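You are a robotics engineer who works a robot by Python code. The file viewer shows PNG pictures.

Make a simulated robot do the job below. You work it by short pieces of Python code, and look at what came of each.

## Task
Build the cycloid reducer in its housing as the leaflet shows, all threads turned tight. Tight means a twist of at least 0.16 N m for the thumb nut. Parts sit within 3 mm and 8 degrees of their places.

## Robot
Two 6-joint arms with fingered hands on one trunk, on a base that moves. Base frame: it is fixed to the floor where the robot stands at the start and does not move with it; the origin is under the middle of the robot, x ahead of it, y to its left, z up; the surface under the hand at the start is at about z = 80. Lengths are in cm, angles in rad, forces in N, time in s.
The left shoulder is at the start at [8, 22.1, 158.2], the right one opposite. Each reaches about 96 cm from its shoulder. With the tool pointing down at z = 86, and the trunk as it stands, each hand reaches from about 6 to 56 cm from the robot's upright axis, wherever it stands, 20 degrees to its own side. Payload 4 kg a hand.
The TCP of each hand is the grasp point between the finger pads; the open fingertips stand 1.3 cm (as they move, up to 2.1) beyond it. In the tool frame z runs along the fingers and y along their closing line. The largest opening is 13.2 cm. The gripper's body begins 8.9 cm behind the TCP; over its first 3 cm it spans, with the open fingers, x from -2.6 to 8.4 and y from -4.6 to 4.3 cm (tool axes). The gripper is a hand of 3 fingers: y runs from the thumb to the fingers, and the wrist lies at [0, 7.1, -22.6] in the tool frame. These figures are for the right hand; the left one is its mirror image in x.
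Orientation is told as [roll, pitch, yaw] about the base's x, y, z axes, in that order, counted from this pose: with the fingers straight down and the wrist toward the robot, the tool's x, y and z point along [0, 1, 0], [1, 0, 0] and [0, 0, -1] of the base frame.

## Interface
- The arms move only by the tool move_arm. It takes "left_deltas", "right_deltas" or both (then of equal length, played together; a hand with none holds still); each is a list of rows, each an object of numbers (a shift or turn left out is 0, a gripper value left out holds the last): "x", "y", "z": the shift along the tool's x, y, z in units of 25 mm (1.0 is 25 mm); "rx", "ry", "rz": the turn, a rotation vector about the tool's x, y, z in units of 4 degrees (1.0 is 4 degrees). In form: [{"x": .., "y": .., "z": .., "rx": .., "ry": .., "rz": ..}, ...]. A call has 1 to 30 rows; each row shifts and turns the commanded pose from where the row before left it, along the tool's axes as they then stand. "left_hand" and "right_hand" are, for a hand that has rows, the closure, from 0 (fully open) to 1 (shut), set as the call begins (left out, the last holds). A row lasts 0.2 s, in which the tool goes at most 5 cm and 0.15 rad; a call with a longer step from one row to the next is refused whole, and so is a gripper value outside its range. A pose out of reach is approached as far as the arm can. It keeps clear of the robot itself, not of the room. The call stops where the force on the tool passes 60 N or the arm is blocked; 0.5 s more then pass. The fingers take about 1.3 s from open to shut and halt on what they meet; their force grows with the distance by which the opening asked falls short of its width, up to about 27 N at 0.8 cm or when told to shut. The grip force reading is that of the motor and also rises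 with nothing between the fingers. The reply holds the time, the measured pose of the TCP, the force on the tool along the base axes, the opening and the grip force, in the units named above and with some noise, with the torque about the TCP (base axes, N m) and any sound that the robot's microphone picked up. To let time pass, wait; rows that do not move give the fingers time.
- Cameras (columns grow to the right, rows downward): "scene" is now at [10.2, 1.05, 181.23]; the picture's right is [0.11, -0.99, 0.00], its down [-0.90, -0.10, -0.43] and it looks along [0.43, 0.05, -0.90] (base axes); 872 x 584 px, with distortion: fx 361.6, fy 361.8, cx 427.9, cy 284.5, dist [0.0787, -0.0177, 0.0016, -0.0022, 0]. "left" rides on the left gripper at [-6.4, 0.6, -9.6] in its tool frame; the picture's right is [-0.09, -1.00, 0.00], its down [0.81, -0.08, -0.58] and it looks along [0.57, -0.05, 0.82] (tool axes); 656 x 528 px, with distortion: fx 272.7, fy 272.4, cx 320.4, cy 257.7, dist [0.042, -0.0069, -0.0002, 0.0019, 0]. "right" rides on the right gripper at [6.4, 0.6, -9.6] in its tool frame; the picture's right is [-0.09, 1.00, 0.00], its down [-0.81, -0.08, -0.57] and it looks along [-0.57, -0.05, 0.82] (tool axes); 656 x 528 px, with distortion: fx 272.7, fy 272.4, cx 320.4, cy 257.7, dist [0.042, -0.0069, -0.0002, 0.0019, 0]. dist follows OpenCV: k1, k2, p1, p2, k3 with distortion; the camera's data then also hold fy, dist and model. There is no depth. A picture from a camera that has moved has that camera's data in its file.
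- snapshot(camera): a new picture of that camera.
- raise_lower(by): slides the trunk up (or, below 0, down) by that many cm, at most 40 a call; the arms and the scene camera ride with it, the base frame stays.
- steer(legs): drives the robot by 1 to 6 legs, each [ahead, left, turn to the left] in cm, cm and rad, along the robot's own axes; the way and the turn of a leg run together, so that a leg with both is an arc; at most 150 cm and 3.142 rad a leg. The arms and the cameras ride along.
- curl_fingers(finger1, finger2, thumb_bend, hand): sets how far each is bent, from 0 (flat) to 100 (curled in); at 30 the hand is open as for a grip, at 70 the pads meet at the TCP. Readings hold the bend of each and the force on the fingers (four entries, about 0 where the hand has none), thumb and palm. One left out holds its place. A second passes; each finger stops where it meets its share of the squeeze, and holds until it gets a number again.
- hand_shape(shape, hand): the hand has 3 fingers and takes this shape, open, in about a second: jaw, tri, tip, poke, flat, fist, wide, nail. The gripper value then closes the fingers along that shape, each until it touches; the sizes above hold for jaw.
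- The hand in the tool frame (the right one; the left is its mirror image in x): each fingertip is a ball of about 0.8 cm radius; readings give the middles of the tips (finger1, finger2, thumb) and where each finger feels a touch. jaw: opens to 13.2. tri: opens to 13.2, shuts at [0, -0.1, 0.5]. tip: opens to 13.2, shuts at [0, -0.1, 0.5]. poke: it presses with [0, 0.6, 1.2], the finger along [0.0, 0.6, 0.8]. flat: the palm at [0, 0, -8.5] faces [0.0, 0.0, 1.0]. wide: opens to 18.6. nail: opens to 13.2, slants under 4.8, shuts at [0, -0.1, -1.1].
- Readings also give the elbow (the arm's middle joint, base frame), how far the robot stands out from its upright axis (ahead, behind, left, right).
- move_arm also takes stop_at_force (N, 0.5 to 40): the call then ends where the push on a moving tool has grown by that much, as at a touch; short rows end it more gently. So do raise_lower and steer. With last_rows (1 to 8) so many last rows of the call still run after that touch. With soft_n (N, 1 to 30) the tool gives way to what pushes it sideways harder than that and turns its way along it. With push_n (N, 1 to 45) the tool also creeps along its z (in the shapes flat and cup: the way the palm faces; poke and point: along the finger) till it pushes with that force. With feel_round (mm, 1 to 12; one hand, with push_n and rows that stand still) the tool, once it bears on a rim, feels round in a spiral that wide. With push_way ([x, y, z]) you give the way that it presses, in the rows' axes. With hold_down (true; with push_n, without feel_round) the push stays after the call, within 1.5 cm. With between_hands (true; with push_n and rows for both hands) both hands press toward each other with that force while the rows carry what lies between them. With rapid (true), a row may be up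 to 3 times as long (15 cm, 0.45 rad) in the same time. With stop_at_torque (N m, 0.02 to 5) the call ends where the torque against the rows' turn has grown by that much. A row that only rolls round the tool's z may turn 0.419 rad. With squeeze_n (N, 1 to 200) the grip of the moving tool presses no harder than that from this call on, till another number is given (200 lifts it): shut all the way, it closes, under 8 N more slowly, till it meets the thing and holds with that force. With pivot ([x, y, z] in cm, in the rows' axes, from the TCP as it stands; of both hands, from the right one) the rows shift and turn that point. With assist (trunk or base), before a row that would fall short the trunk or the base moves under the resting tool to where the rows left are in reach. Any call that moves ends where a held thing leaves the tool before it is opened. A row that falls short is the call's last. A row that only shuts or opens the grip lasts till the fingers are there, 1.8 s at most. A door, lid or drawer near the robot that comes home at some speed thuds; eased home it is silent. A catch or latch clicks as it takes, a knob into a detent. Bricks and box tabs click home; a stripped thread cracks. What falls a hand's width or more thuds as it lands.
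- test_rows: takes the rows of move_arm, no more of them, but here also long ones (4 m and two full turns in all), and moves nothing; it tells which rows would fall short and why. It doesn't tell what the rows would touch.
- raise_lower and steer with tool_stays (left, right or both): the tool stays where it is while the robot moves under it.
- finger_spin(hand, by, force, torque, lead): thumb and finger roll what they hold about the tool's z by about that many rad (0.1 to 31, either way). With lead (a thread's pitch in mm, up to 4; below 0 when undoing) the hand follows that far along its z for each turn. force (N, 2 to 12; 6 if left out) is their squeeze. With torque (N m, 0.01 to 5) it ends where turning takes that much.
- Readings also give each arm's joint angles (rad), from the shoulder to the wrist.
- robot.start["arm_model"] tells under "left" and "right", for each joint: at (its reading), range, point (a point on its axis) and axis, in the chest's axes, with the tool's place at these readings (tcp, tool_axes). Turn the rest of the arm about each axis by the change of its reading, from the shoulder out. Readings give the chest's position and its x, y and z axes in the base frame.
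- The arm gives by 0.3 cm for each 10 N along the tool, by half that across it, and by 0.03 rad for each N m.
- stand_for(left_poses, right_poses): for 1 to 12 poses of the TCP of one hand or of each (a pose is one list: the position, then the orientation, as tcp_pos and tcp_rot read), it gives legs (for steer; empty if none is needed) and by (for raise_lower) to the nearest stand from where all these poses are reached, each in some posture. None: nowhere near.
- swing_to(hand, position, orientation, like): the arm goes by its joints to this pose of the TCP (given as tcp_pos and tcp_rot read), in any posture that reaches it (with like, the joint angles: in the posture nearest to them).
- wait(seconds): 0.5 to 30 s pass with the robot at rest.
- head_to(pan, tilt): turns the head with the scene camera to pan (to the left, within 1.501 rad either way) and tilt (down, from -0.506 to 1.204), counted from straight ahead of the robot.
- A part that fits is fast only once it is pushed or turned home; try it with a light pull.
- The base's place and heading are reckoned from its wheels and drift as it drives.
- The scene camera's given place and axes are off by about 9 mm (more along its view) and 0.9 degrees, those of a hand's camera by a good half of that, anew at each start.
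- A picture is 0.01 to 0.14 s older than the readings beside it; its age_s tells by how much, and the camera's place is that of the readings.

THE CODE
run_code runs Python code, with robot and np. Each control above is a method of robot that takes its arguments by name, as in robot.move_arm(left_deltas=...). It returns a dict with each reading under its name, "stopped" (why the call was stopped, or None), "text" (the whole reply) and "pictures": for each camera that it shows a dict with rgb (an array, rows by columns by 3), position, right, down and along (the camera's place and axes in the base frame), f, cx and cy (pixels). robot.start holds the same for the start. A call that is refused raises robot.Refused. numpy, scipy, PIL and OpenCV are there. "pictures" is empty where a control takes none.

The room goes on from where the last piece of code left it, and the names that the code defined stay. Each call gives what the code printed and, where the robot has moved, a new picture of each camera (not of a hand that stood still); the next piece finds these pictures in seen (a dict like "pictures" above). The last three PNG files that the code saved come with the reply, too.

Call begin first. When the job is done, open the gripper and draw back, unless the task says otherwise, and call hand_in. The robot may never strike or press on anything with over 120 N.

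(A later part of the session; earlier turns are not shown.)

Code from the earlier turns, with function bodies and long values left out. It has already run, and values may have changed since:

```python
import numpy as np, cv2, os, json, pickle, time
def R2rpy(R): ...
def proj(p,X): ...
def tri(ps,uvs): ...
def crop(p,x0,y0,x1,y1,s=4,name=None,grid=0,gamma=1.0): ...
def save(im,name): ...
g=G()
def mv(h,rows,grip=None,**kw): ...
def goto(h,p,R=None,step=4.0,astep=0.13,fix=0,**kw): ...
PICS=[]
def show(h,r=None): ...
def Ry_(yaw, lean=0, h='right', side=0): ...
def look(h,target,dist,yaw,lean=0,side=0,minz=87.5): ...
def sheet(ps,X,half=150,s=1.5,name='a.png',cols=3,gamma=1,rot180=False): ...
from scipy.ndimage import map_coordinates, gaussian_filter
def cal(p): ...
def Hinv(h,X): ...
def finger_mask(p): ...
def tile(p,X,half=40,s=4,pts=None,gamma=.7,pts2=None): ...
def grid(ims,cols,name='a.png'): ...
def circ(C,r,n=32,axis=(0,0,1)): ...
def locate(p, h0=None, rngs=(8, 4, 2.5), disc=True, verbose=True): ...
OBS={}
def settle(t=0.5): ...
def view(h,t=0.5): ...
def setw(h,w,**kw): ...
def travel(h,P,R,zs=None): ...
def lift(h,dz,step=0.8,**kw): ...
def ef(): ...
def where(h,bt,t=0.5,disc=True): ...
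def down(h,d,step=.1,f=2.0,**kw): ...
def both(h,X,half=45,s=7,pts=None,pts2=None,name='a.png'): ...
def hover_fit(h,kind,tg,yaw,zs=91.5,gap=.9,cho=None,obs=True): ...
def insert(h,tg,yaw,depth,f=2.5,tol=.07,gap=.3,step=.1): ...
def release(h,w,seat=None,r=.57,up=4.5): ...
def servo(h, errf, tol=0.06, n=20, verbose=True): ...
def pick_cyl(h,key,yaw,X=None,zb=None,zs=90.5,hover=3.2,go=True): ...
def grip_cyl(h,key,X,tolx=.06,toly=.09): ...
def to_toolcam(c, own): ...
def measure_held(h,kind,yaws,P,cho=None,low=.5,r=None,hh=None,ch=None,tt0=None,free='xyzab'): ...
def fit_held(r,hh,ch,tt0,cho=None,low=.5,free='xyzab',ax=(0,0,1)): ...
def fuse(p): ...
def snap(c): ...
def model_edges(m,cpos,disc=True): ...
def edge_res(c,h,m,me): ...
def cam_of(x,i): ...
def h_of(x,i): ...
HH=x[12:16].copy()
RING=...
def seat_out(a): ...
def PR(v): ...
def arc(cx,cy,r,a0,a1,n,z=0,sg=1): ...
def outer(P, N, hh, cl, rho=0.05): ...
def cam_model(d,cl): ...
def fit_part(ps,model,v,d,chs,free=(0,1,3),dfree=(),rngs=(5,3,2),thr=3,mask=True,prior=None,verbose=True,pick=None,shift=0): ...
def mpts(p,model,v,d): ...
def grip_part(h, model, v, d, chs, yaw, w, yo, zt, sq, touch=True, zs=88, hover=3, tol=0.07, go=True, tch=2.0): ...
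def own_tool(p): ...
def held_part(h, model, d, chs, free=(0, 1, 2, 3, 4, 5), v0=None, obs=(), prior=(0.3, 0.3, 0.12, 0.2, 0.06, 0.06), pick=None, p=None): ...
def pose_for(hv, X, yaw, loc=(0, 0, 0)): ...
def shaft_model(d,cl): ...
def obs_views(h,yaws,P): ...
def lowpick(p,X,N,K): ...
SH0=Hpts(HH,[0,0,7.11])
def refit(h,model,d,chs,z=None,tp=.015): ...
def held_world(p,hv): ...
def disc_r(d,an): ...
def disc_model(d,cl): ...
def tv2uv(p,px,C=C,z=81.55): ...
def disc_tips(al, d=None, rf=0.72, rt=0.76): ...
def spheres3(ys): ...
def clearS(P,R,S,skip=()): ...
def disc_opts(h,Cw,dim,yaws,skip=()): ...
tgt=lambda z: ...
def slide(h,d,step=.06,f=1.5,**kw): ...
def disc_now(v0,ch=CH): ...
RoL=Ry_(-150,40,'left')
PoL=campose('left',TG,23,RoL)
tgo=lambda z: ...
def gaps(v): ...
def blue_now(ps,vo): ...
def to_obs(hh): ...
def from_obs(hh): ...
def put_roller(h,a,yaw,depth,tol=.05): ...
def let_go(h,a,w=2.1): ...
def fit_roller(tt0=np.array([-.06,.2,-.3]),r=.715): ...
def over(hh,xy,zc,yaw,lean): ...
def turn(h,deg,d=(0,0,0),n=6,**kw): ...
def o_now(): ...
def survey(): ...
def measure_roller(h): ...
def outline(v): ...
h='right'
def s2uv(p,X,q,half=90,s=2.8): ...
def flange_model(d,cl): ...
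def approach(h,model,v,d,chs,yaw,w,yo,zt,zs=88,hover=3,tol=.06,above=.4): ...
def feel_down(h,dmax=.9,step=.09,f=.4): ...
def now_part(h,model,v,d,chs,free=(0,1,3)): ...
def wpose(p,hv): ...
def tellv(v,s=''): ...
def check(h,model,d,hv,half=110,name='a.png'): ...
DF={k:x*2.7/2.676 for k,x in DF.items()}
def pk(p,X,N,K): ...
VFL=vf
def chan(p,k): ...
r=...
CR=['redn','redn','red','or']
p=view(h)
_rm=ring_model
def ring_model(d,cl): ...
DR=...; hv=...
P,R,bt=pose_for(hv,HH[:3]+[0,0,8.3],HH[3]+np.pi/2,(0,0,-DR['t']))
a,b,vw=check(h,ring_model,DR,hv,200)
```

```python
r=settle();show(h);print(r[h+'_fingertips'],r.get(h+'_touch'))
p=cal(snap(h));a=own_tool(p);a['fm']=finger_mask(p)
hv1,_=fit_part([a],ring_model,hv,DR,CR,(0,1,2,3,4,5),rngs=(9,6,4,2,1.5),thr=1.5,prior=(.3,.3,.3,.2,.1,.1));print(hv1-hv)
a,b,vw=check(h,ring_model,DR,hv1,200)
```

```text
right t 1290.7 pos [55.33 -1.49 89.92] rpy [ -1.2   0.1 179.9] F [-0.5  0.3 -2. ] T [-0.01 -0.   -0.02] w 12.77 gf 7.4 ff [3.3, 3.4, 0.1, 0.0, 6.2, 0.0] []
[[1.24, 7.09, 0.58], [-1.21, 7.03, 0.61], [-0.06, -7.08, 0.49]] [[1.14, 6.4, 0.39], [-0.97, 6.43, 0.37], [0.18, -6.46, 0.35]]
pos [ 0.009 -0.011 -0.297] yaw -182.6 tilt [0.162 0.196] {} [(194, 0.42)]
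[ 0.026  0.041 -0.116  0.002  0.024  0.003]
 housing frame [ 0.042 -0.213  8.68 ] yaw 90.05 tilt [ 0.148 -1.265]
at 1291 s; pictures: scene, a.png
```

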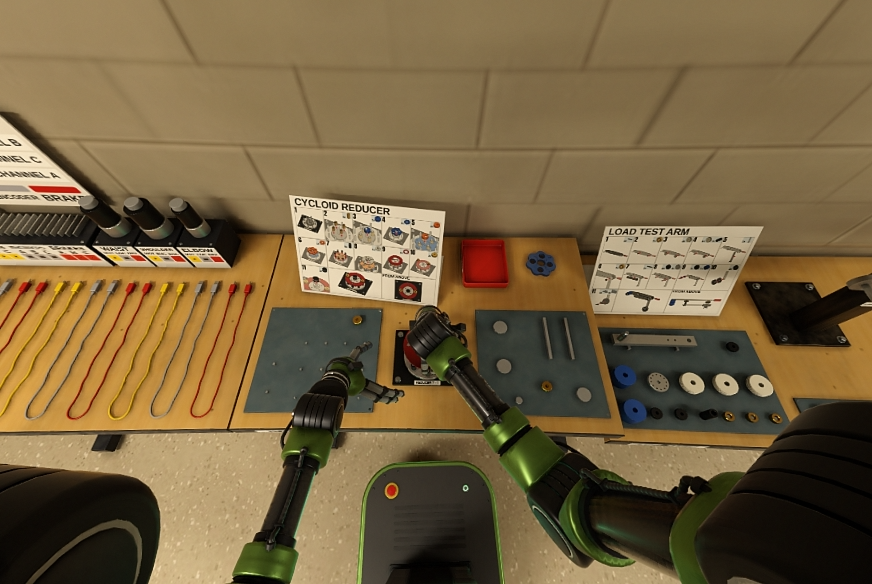

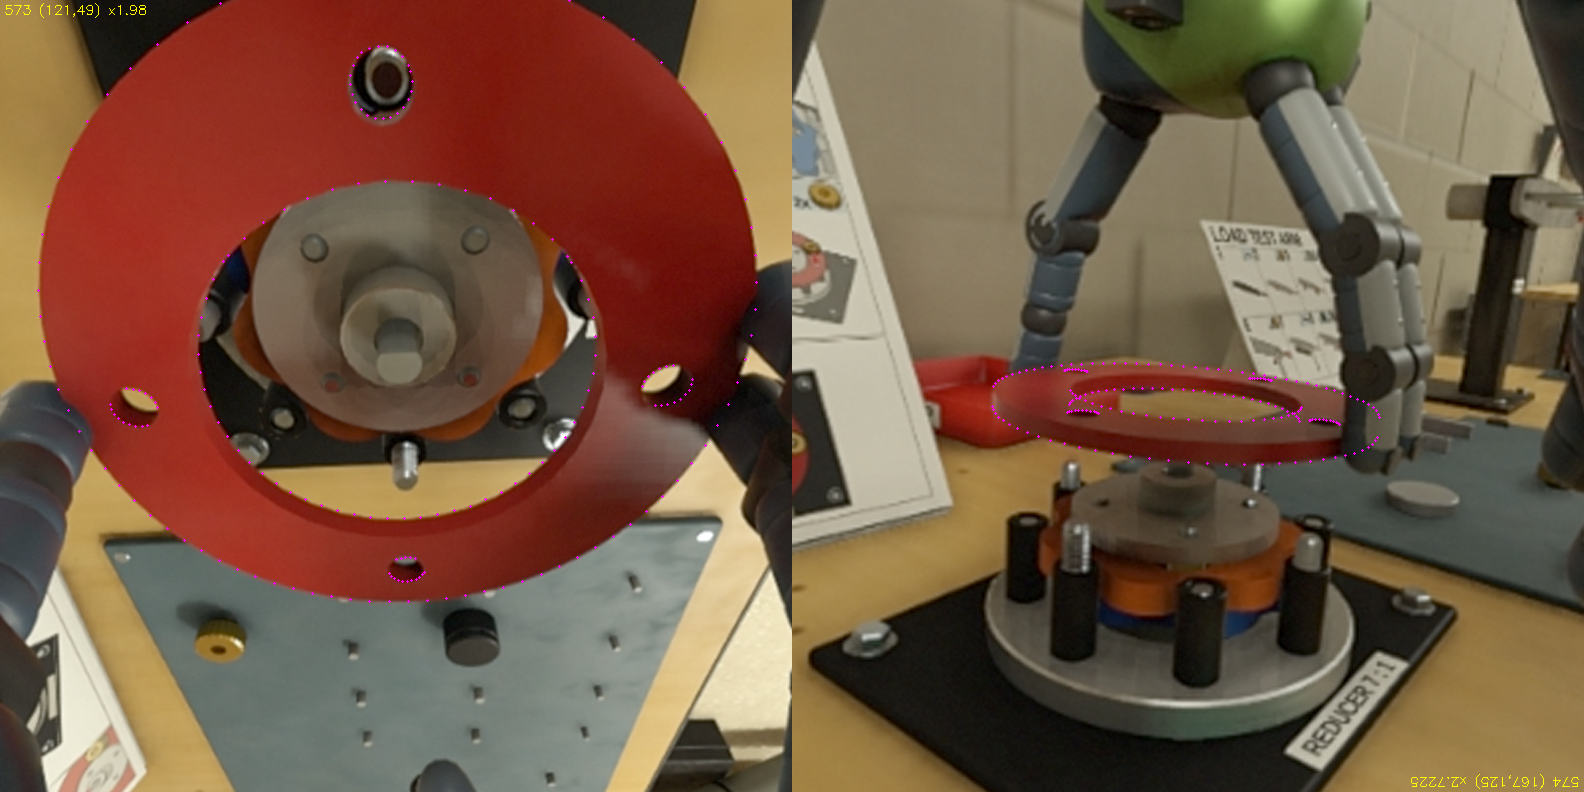

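```python
def ring_state(show_=False):
    global hv
    p=cal(snap(h));a=own_tool(p);a['fm']=finger_mask(p)
    hv,_=fit_part([a],ring_model,hv,DR,CR,(0,1,2,3,4,5),rngs=(4,2,1.5),thr=1.5,prior=(.3,.3,.3,.2,.1,.1),verbose=False);q1=g.fitq
    red=gaussian_filter((chan(p,'redn')>25)*1.,2)>.15;im=p['rgb'].astype(float)
    def pk(p_,X,N,K):
        uv=proj(p_,X);c=(p_['position']-X);Xr=wpose(dict(p,fromarm=lambda X:X),hv)
        Q=X+c*((Xr[2]-.3-X[:,2])/c[:,2])[:,None];ins=np.linalg.norm(Q[:,:2]-Xr[:2],axis=1)<DR['Ri']-.45
        return ins
    v,_=fit_part([p],flange_model,np.r_[VFL[:4],0,0]+[.03,.05,.03,0,0,0],DF,['blueb','or',None,None],(0,1,2),rngs=(4,2.5,1.5),pick=pk,prior=(.3,.3,.1,1,1,1),verbose=False)
    off=v[:3]-VFL[:3];p['fromarm']=lambda X:np.array(X)-off;vw=wpose(p,hv)
    print('in hand',hv[:3],np.degrees(hv[4:]),q1,'| arm offset',off,g.fitq);tellv(vw)
    if show_:
        b=locate(snap('left'),rngs=(5,3,2),verbose=False)
        vb_,_=fit_part([b],ring_model,vw,DR,['redn','redn',None,None],(0,1,2,4,5),rngs=(4,2,1.5),verbose=False,mask=False);tellv(vb_,'side view');print(g.fitq)
        p2=dict(p,position=p['position']-off)
        grid([tile(p2,vw[:3],130,3,mpts(p2,ring_model,vw,DR),pts2=np.vstack([mpts(p2,flange_model,VFL,DF),circ(RING[270],.38,16),circ(RING[90],.38,12)])),tile(b,vw[:3],100,3.9,mpts(b,ring_model,vw,DR))[::-1,::-1]],2)
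        save(tile(p2,RING[270],35,8,mpts(p2,ring_model,vw,DR),pts2=circ(RING[270],.38,16)),'b.png')
    return vw,p
hv=hv1
P,R,bt=pose_for(hv,HH[:3]+[0.03,0.05,5.95],HH[3]+np.pi/2,(0,0,-DR['t']));goto(h,P,R,step=.5,stop_at_force=3.5);settle()
vw,p=ring_state(True);show(h)
```

```text
in hand [ 0.009 -0.043 -0.282] [-0.025 -0.073] [(192, 0.51)] | arm offset [-0.037 -0.007  0.069] [(94, 0.29)]
 housing frame [0.081 0.02  6.554] yaw 90.01 tilt [-0.357 -0.021]
side view housing frame [ 0.093 -0.046  6.54 ] yaw 90.01 tilt [-0.599 -0.101]
[(111, 0.27)]
right t 1292.7 pos [55.43 -1.23 87.8 ] rpy [ -0.1   0.2 179.9] F [-0.3 -0.2 -1.7] T [ 0.    0.02 -0.01] w 12.75 gf 7.2 ff [3.4, 3.4, 0.0, 0.0, 6.1, 0.0] []
at 1293 s; pictures: scene, right, a.png, b.png
```

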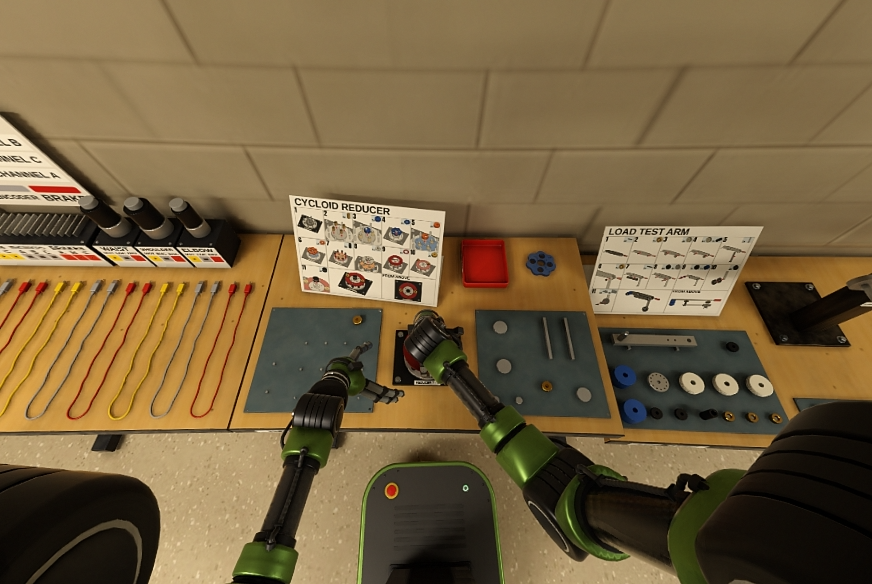

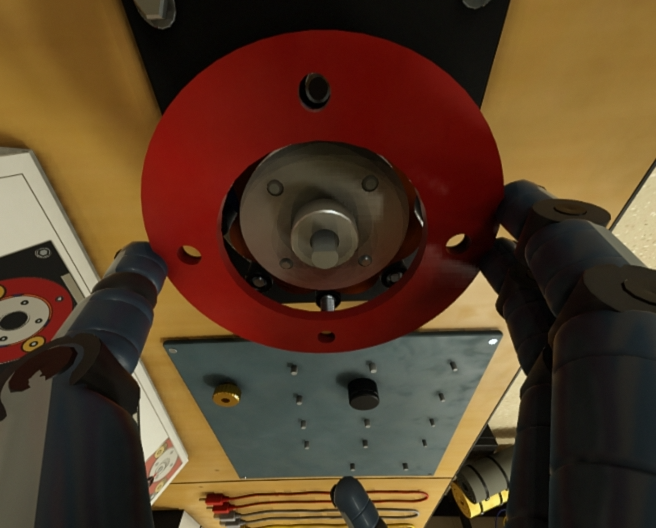

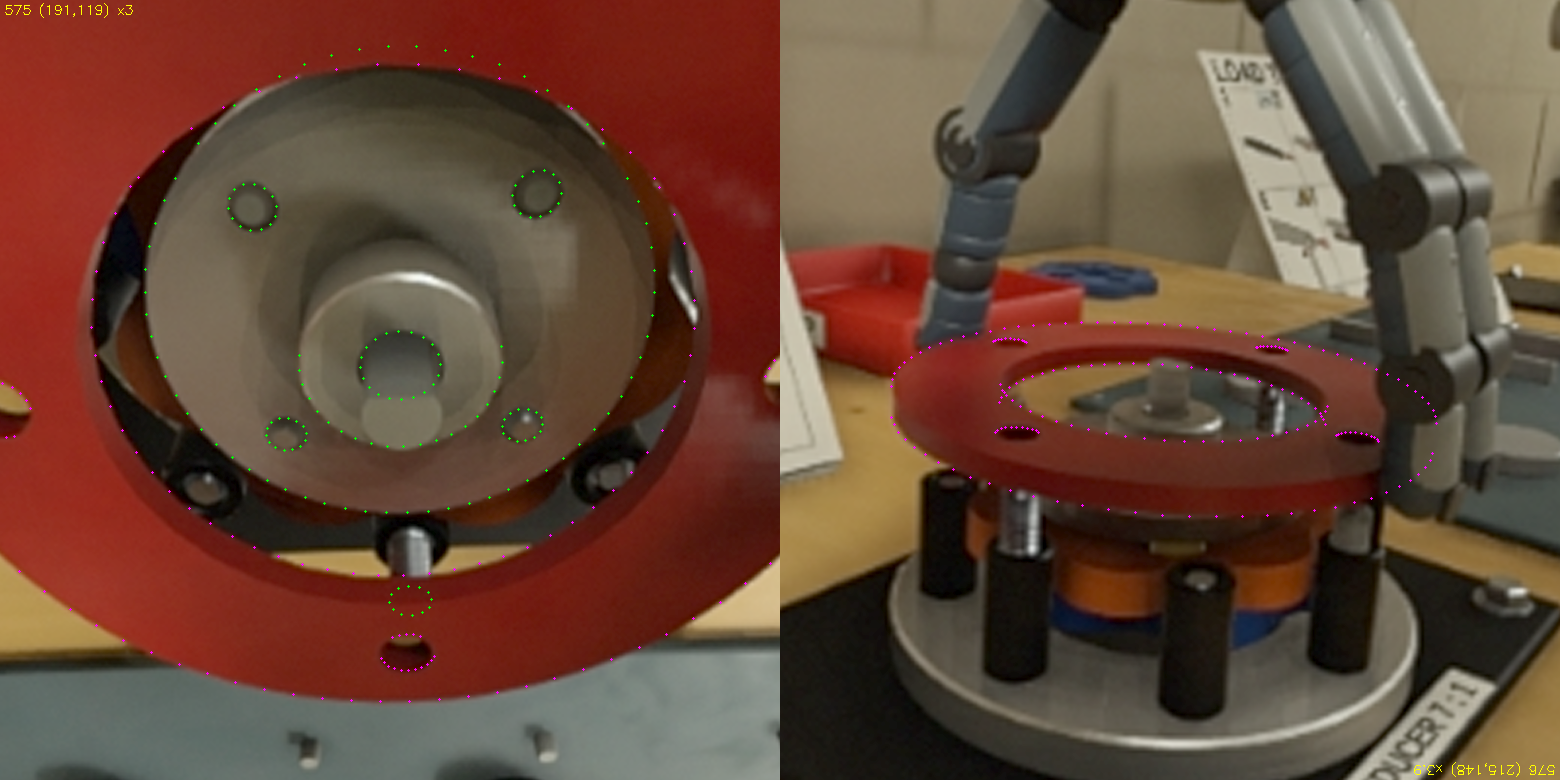

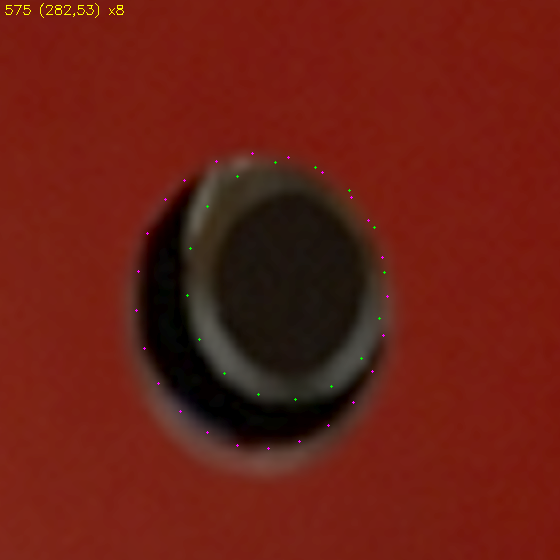

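```python
tgz=HH[2]+6.35
def ef():
    settle();vw,p=ring_state();return p['R'].T@(np.r_[HH[:2]+[0,.01],tgz]-vw[:3])
e=servo(h,ef,np.array([.04,.04,.15]),10,False)
r=down(h,1.0,.08,3.0);settle();vw,p=ring_state(True);show(h)
```

```text
in hand [ 0.007 -0.038 -0.278] [-0.057  0.042] [(190, 0.52)] | arm offset [-0.038 -0.014  0.066] [(94, 0.31)]
 housing frame [0.08  0.015 6.556] yaw 90.09 tilt [-0.239  0.014]
in hand [ 0.026 -0.049 -0.283] [ 0.125 -0.142] [(186, 0.41)] | arm offset [ 0.054 -0.022 -0.055] [(93, 0.28)]
 housing frame [ 0.046 -0.036  6.367] yaw 90.06 tilt [-0.419 -0.173]
in hand [ 0.025 -0.049 -0.283] [ 0.121 -0.147] [(188, 0.41)] | arm offset [-0.012  0.023 -0.033] [(93, 0.3)]
 housing frame [ 0.04  -0.002  6.268] yaw 90.07 tilt [-0.404 -0.197]
in hand [ 0.003 -0.03  -0.279] [-0.408  0.262] [(184, 0.53)] | arm offset [ 0.03   0.071 -0.117] [(74, 0.38)]
 housing frame [0.017 0.052 5.298] yaw 90.05 tilt [-0.04   0.421]
side view housing frame [-0.005 -0.031  5.23 ] yaw 90.05 tilt [-0.384  0.2  ]
[(110, 0.35)]
right t 1298.8 pos [55.39 -1.08 86.34] rpy [  0.1   0.2 179.9] F [ 0.4  0.4 -1. ] T [-0.   -0.02  0.02] w 12.75 gf 6.9 ff [3.2, 3.2, 0.0, 0.0, 6.0, 0.1] []
at 1299 s; pictures: scene, right, a.png, b.png
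```

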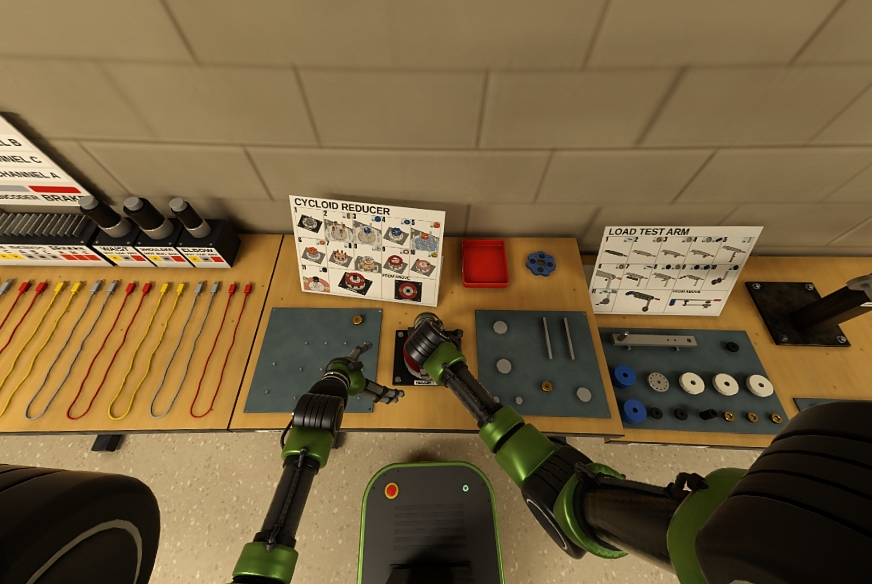

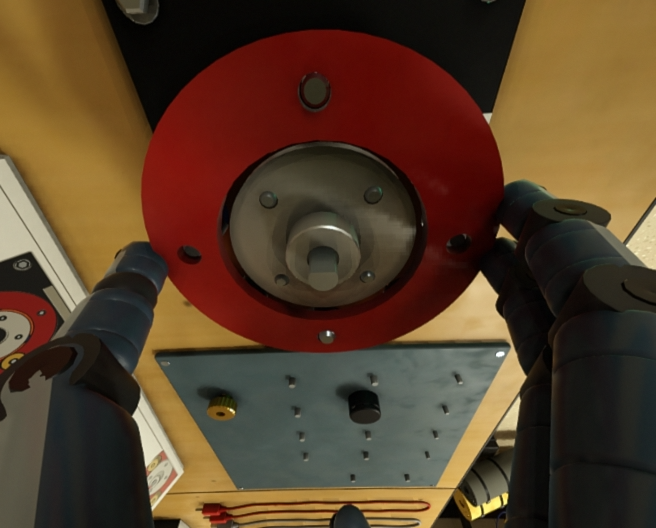

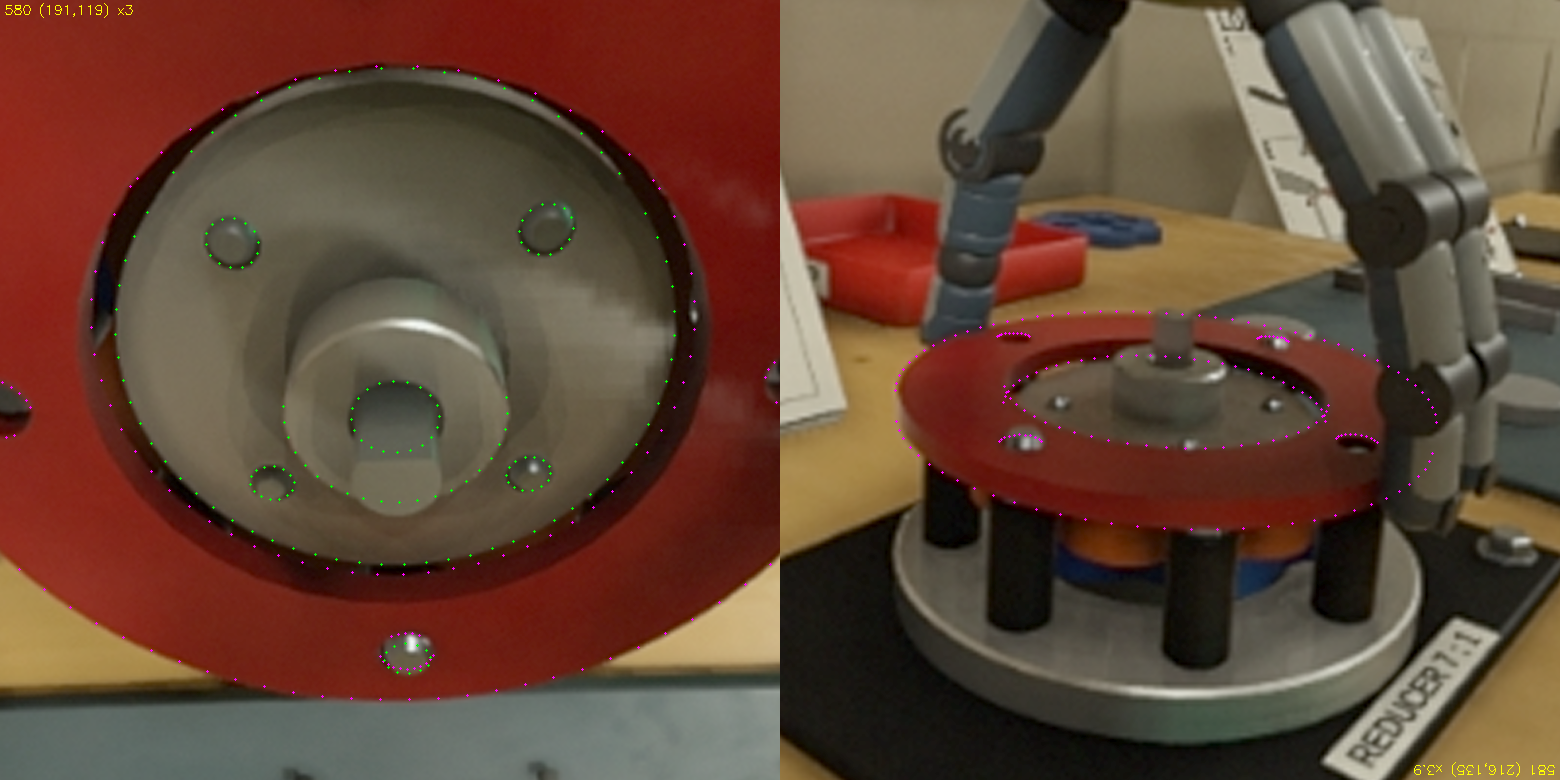

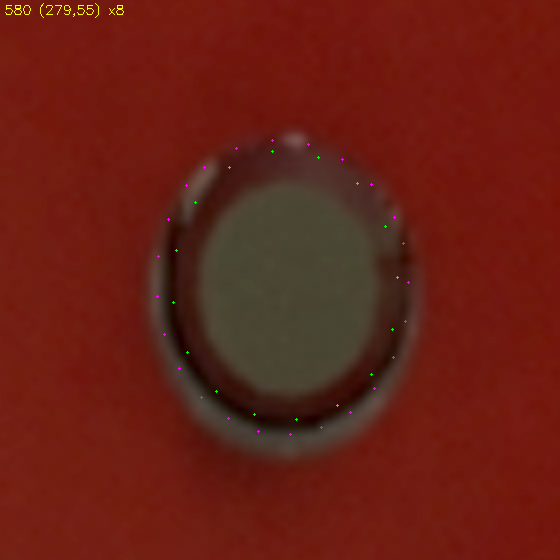

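```python
r=down(h,.8,.06,3.0);r=settle();show(h);vw,p=ring_state()
if Hinv(HH,vw[:3])[2]<4.85:
    setw(h,13.2);r=settle();show(h)
    if max(r[h+'_finger forces'][:5])<.6:
        lift(h,6.5,.5);settle()
        a=locate(snap(h),rngs=(5,3,2),verbose=False,disc=False);b=locate(snap('left'),rngs=(5,3,2),verbose=False)
        v0=np.r_[HH[:2],HH[2]+4.6,HH[3],0,0]
        vr,_=fit_part([a,b],ring_model,v0,DR,['redn','redn',None,None],(0,1,2,4,5),rngs=(4,2,1.5));tellv(vr)
        grid([tile(a,v0[:3],130,3,mpts(a,ring_model,vr,DR)),tile(b,v0[:3],100,3.9,mpts(b,ring_model,vr,DR))[::-1,::-1]],2)
```

```text
STOPPED: stopped in row 14 (right hand): the force on the tool changed by as much as was asked; the commanded pose now lies on the row's line, as far along as the tool got
right t 1302.7 pos [55.3  -1.24 86.02] rpy [ -0.1   0.3 179.8] F [0.3 0.6 0.4] T [ 0.04 -0.04  0.02] w 12.65 gf 7.0 ff [3.2, 3.3, 0.0, 0.0, 6.3, 0.0] []
in hand [ 0.031  0.002 -0.228] [-0.375  0.379] [(153, 0.45)] | arm offset [-0.042  0.021  0.067] [(54, 0.41)]
 housing frame [0.048 0.009 4.734] yaw 89.85 tilt [0.007 0.298]
right t 1304.4 pos [55.42 -1.35 85.85] rpy [ -0.1   0.3 179.9] F [0.6 0.1 0.2] T [0.   0.03 0.02] w 13.17 gf 0.0 ff [0.1, 0.0, 0.0, 0.0, 0.0, 0.1] []
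pos [55.366 -1.282 85.579] yaw -2.8 tilt [-0.402  0.367] {} [(121, 0.59), (107, 0.46)]
 housing frame [0.04  0.067 4.693] yaw 0.00 tilt [-0.402  0.367]
at 1308 s; pictures: scene, right, a.png
```

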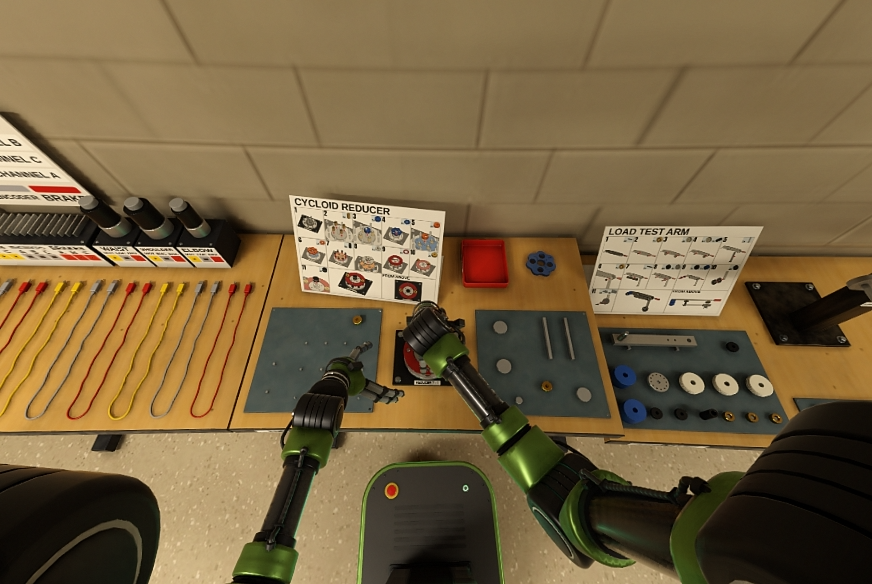

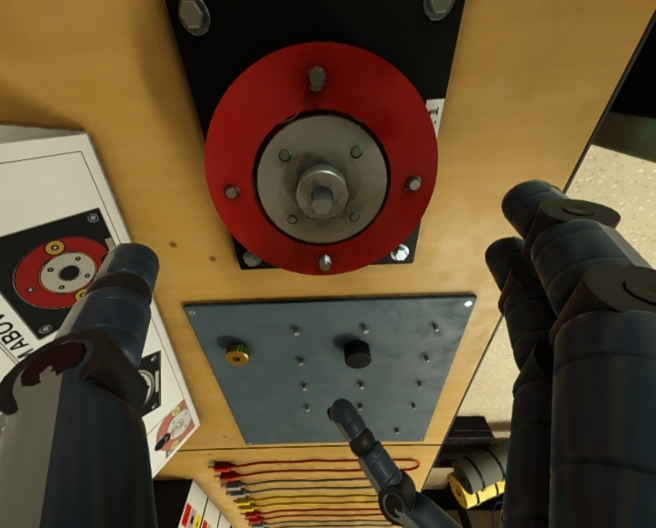

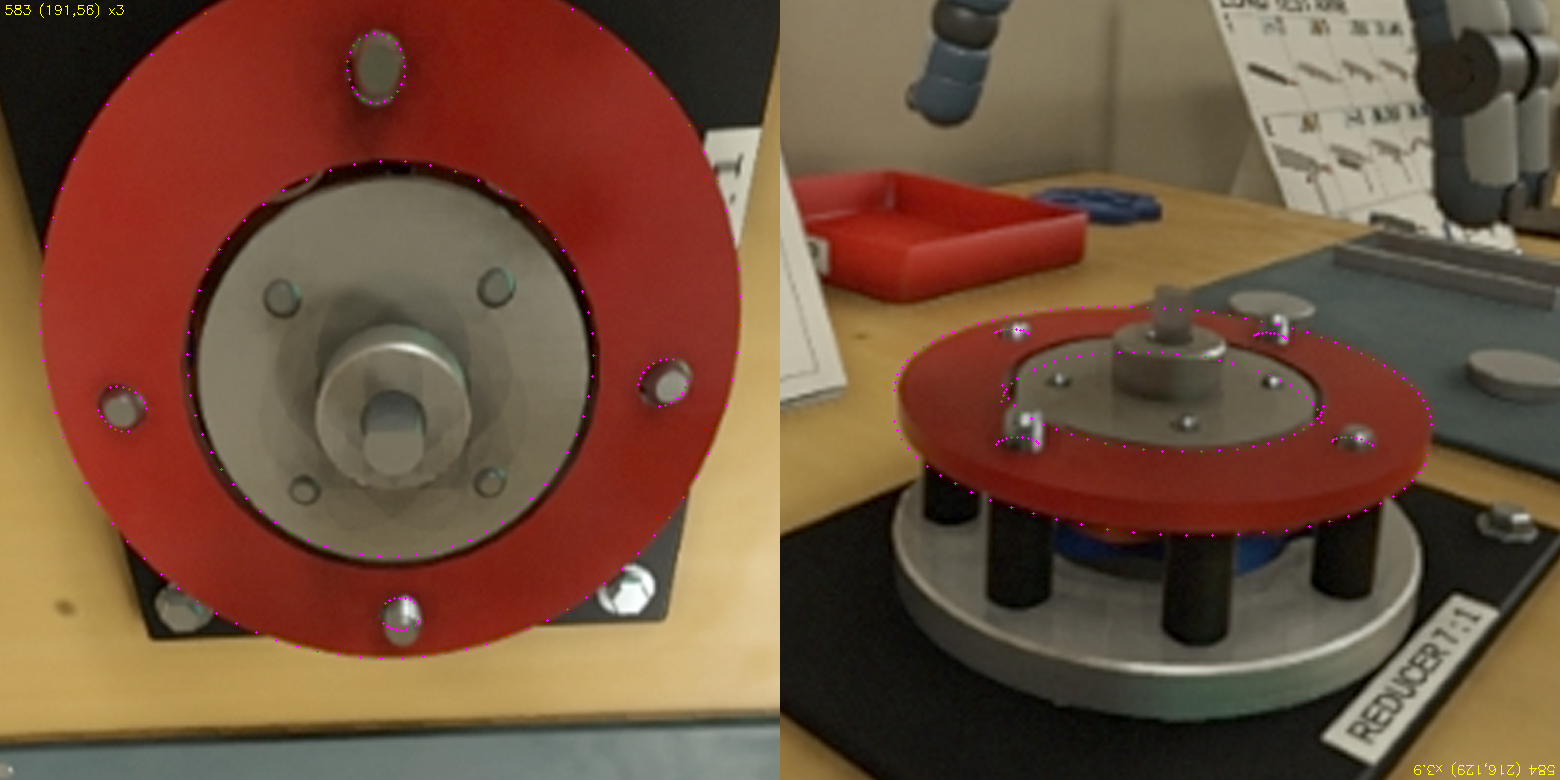

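```python
OBS.pop('ring',None);OBS['rail1']=(53.6,-35.2,81.9,.5);OBS['rail2']=(56,-35.3,81.9,.5)
OBS['redring']=(*HH[:2],HH[2]+4.7,6.5)
NC=np.array([46.0,-32.4,81.6]);NVs=[]
travel(h,[47,-25,93],Ry_(140,0))
for yaw,lean,dist in((140,0,15),(150,-20,14.5),(95,-10,15),(80,15,17),(120,25,19)):
    p=look(h,NC,dist,yaw,lean,minz=82.9)
    if p is not None: NVs.append(cal(p))
sheet(NVs,NC,45,5.5,gamma=.8)
```

```text
skip 120 25 [ 40.158 -35.369  85.148] -1 83.51199111570398
at 1320 s; pictures: scene, right, a.png
```

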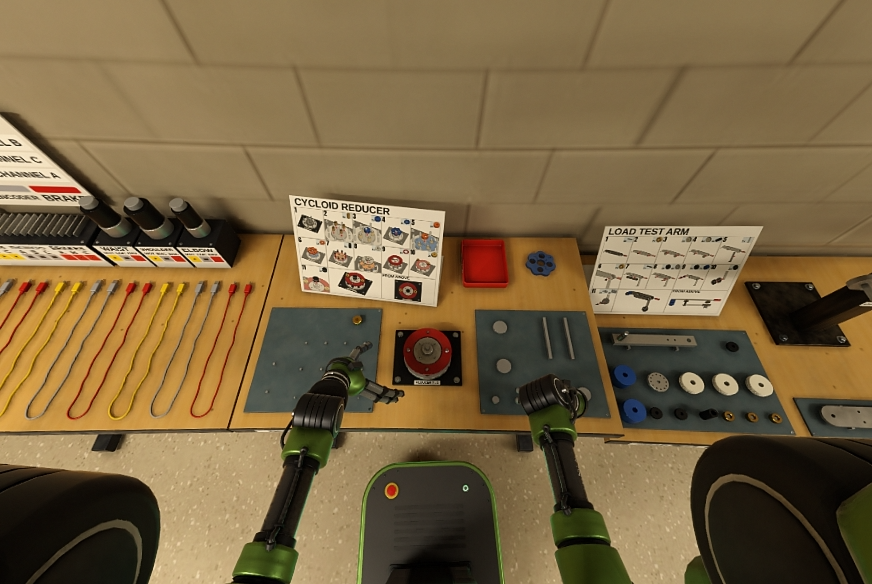

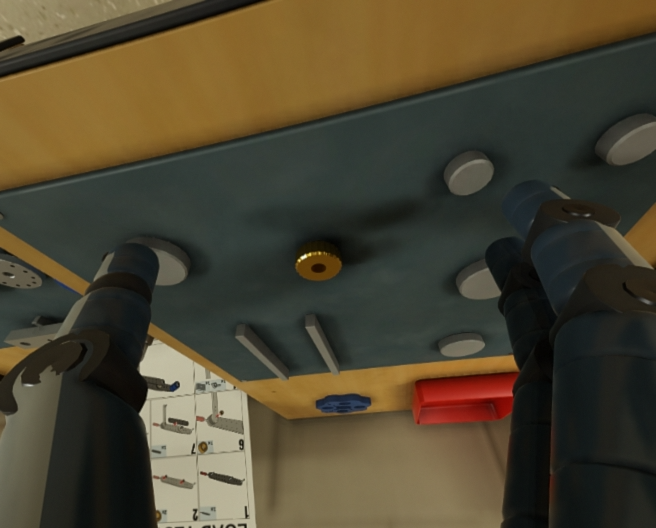

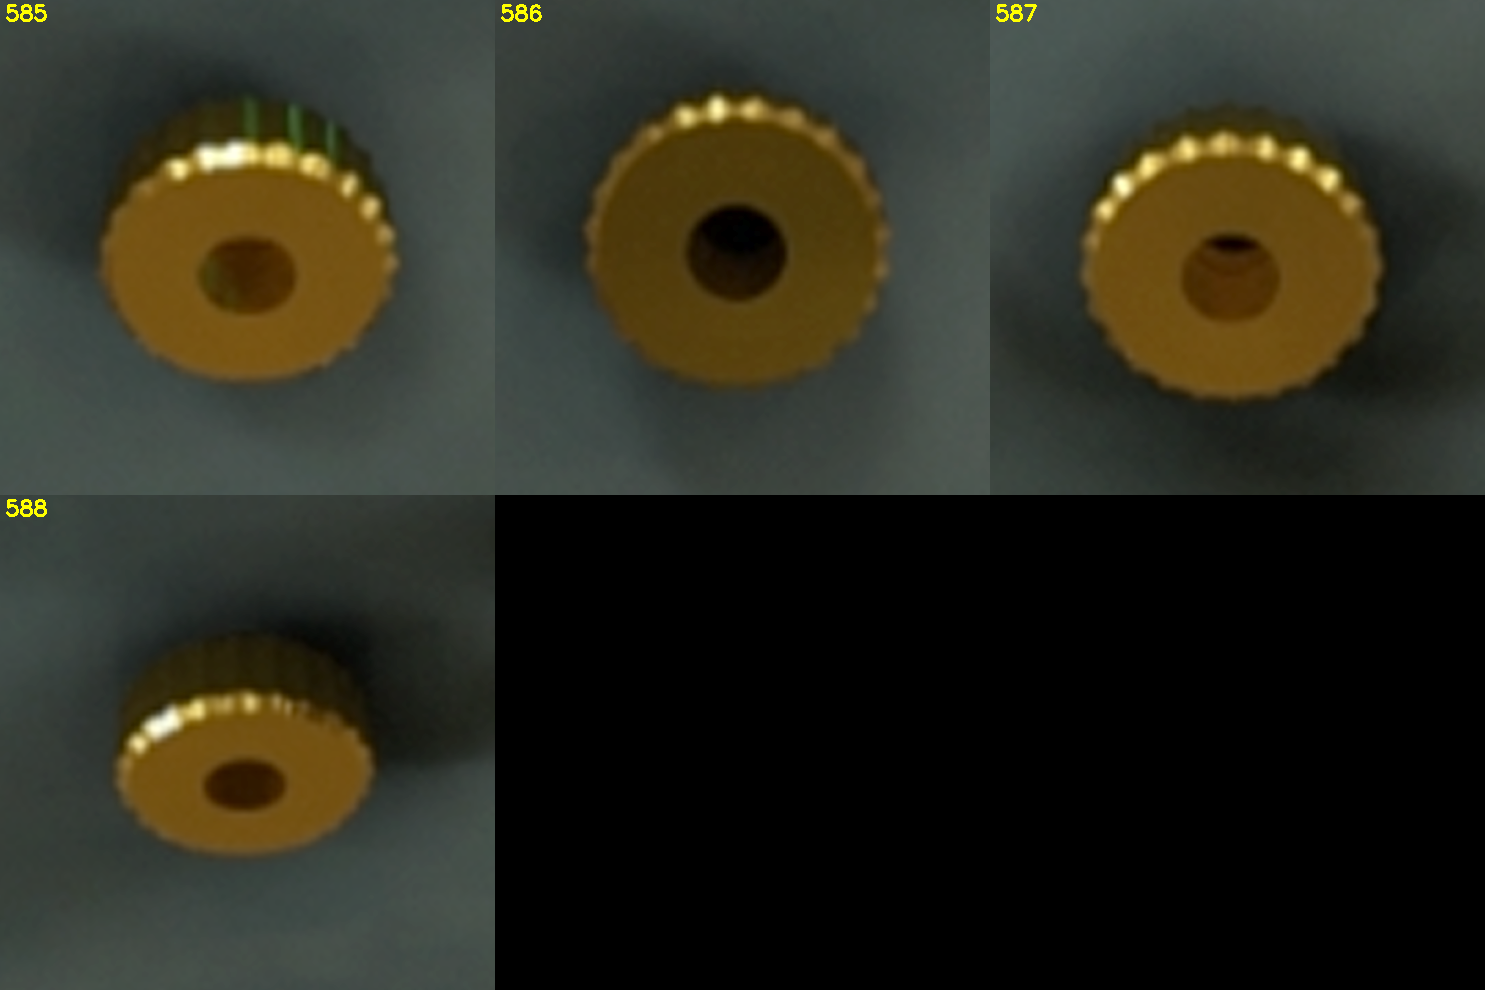

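```python
c,e=tri(NVs,[s2uv(p,NC,q,45,5.5) for p,q in zip(NVs,[(247,275),(737-495,252),(1230-990,278),(244,785-495)])]);print(c,e)
_chan3=chan if '_chan3' not in globals() else _chan3
def chan(p,k):
    if k=='brn':
        if 'ch_brn' not in p:
            im=p['rgb'].astype(float);p['ch_brn']=np.clip(100*(im[...,0]*.6+im[...,1]*.4-im[...,2])/(im[...,0]*.6+im[...,1]*.4+15),-10,55)
        return p['ch_brn']
    return _chan3(p,k)
def nut_model(d,cl):
    P1,N1=outer(*arc(0,0,d['r'],0,2*np.pi,48),d['h'],cl);P2,N2=arc(0,0,d['rb'],0,2*np.pi,20,sg=-1)
    return np.vstack([P1,P2]),np.vstack([N1,N2]),np.r_[np.zeros(48),np.ones(20)]
DN=dict(r=1.29,h=1.1,rb=.42);CN=['brn','or']
vn,DN=fit_part(NVs,nut_model,np.r_[c,0,0,0],DN,CN,(0,1,2),('r','h','rb'),rngs=(4,2,1.5),shift=10)
grid([tile(p,vn[:3],40,5,mpts(p,nut_model,vn,DN)) for p in NVs],4)
# the leaflet's last steps, from an earlier picture
save(crop(PICS[489],470,160,656,528,3.5)[::-1,::-1],'b.png')
```

```text
[ 45.982 -32.473  82.157] [array([-0.6,  0.5]), array([0.2, 0.9]), array([-0.3, -0.9]), array([-0.4, -0.2])]
pos [ 45.998 -32.466  82.142] yaw 0.0 tilt [0. 0.] {'r': 1.306, 'h': 0.889, 'rb': 0.431} [(70, 0.24), (70, 0.17), (70, 0.15), (70, 0.14)]
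at 1320 s; pictures: a.png, b.png
```

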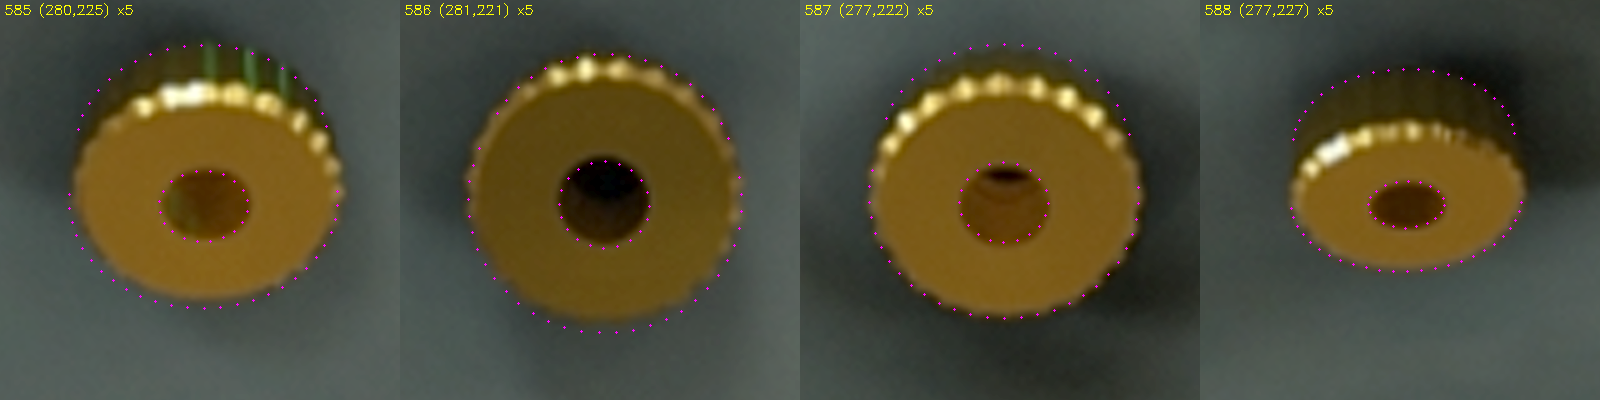

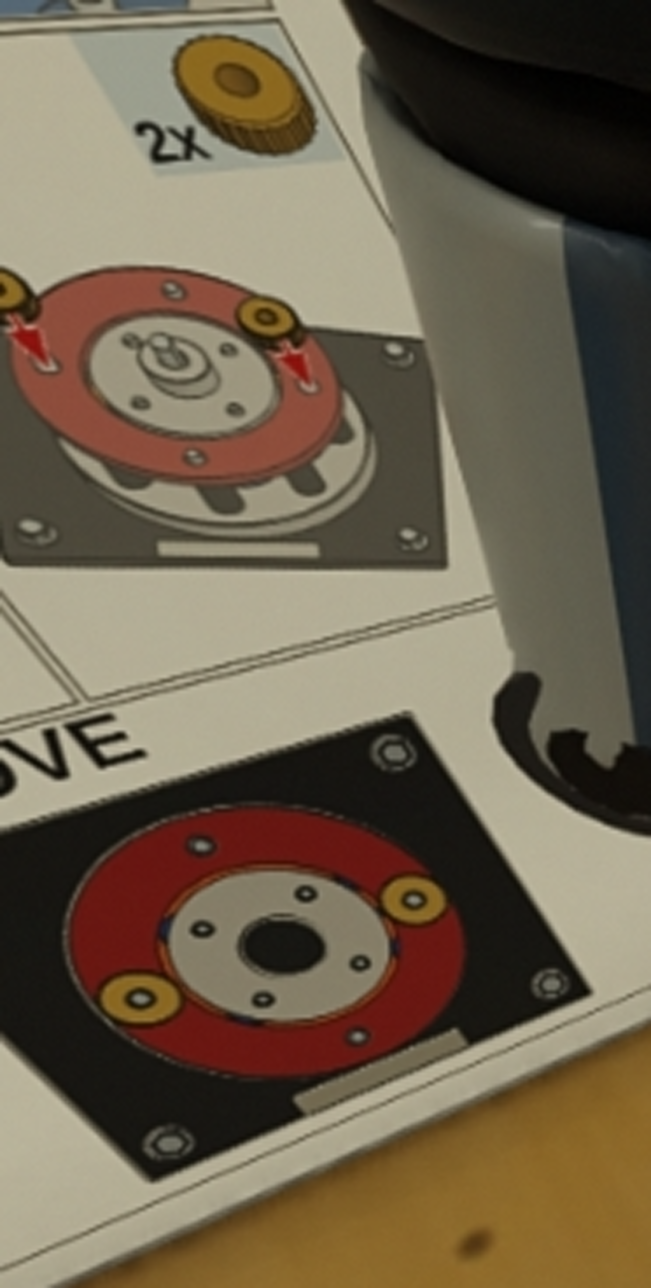

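```python
CN=['brass','or'];DN=dict(r=1.25,h=.95,rb=.43)
vn,DN=fit_part(NVs,nut_model,vn,DN,CN,(0,1,2),('r','rb'),rngs=(3,2,1.5),shift=10,pick=lambda p,X,N,K:(K==1)|(X[:,2]>vn[2]-.3))
CN=['brn','or'];DN2=dict(DN,r=1.3,h=.89)
g.half=55
v=approach(h,nut_model,vn,DN2,CN,140,3.3,.14,vn[2]+.1,zs=88,hover=3,tol=.06,above=0)
v=now_part(h,nut_model,v,DN2,CN,(0,1,2))
if abs(g.tt[2]-.1)>.12: down(h,g.tt[2]-.1,.1,0) if g.tt[2]>.1 else lift(h,.1-g.tt[2]);v=now_part(h,nut_model,v,DN2,CN,(0,1,2))
r=mv(h,[{}],1.0,squeeze_n=7);r=settle();show(h);print(r[h+'_fingertips'],r.get(h+'_touch'))
lift(h,2.5,.4);r=settle();show(h);hv=held_part(h,nut_model,DN2,CN,free=(0,1,2,4,5))
grid([cv2.resize(i,(400,400)) for i in g.ims],len(g.ims))
```

```text
pos [ 45.99  -32.469  82.136] yaw 0.0 tilt [0. 0.] {'r': 1.257, 'rb': 0.431} [(49, 0.24), (51, 0.22), (49, 0.24), (47, 0.23)]
pos [ 45.946 -32.566  82.136] yaw -7.0 tilt [0. 0.] {} [(68, 0.25)]
in tool [0.003 0.173 0.25 ] yaw -8.4 tilt [0. 0.] [(68, 0.3)]
in tool [-0.01   0.162  0.071] yaw -8.4 tilt [0. 0.] [(68, 0.31)]
right t 1334.1 pos [ 46.13 -32.59  82.19] rpy [  0.2  -0.1 139.9] F [-0.3 -0.1  0.2] T [-0.01 -0.01 -0.03] w 1.91 gf 5.7 ff [3.1, 2.0, 0.1, 0.1, 5.2, 0.0] []
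[[1.15, 1.55, 0.47], [-1.16, 1.58, 0.51], [-0.02, -1.75, 0.43]] [[0.95, 1.12, 0.56], [-0.81, 1.11, 0.5], [0.05, -1.09, 0.45]]
right t 1336.4 pos [ 46.02 -32.64  84.77] rpy [  0.2  -0.1 139.9] F [ 0.3 -0.2 -0.7] T [-0.03 -0.03  0.  ] w 1.79 gf 6.6 ff [3.6, 2.6, 0.1, 0.0, 6.1, 0.0] []
pos [-0.085 -0.119 -0.117] yaw 121.7 tilt [-1.449 -0.938] {} [(46, 0.2)]
at 1337 s; pictures: scene, right, a.png
```

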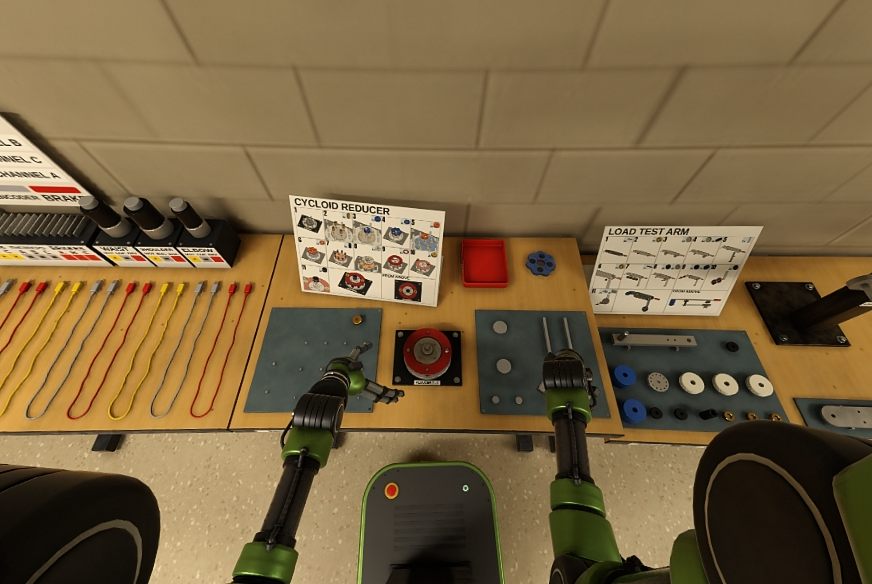

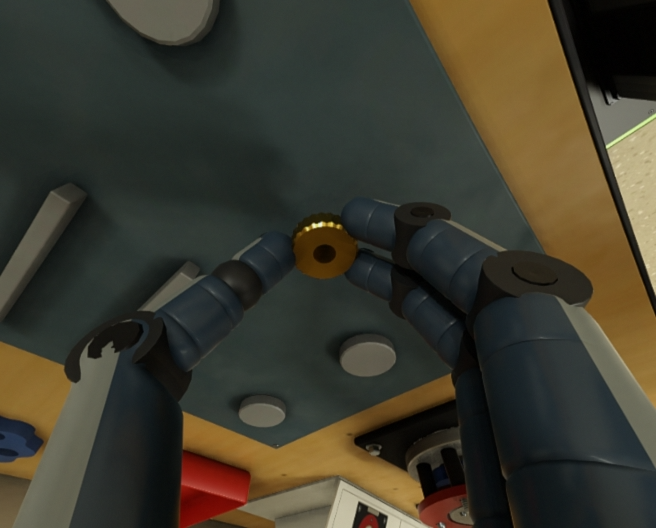

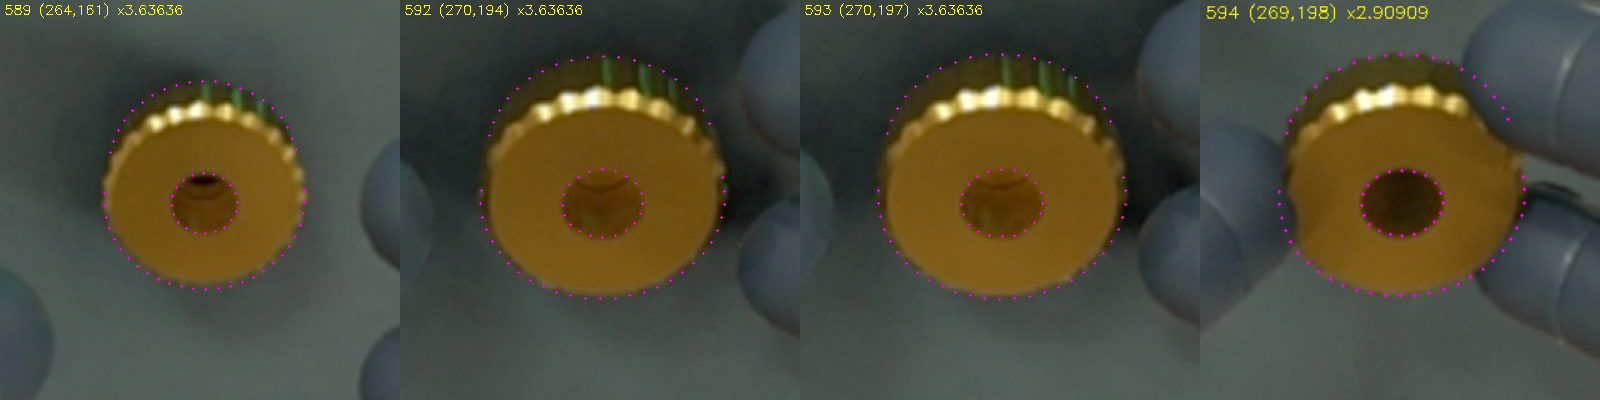

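```python
goto('left',PoL,RoL,step=1.5)
def multi_view(h,z=93.0,yaws=(120,155,188)):
    s=1 if h=='right' else -1;o='right' if h=='left' else 'left';ps=[];own=[]
    for y in yaws:
        travel(h,[53,-1.35-.35*s,z],Ry_(s*y,0,h));settle()
        a=locate(snap(h),rngs=(5,3,2),verbose=False,disc=False);b=locate(snap(o),rngs=(5,3,2),verbose=False)
        print(a['nedge'],a['toarm'](SH0)-SH0,b['nedge'])
        q=to_toolcam(b,a);q['fm']=np.zeros((528,656),np.uint8);ps.append(q);t=to_toolcam(a,a);t['fm']=finger_mask(a);own.append(t)
    g.mh=(own[-1],ps);return own,ps
travel(h,[50,-15,93],Ry_(130))
own,ps=multi_view(h)
grid([tile(own[-1],hv[:3],45,4.4,mpts(own[-1],nut_model,hv,DN))]+[tile(q,hv[:3]-[0,0,.5],36,5.5,mpts(q,nut_model,hv,DN))[::-1,::-1] for q in ps],4)
```

```text
83 [-0.072  0.06   0.01 ] 96
69 [0.028 0.086 0.004] 95
35 [0.056 0.033 0.021] 96
at 1349 s; pictures: scene, right, left, a.png
```

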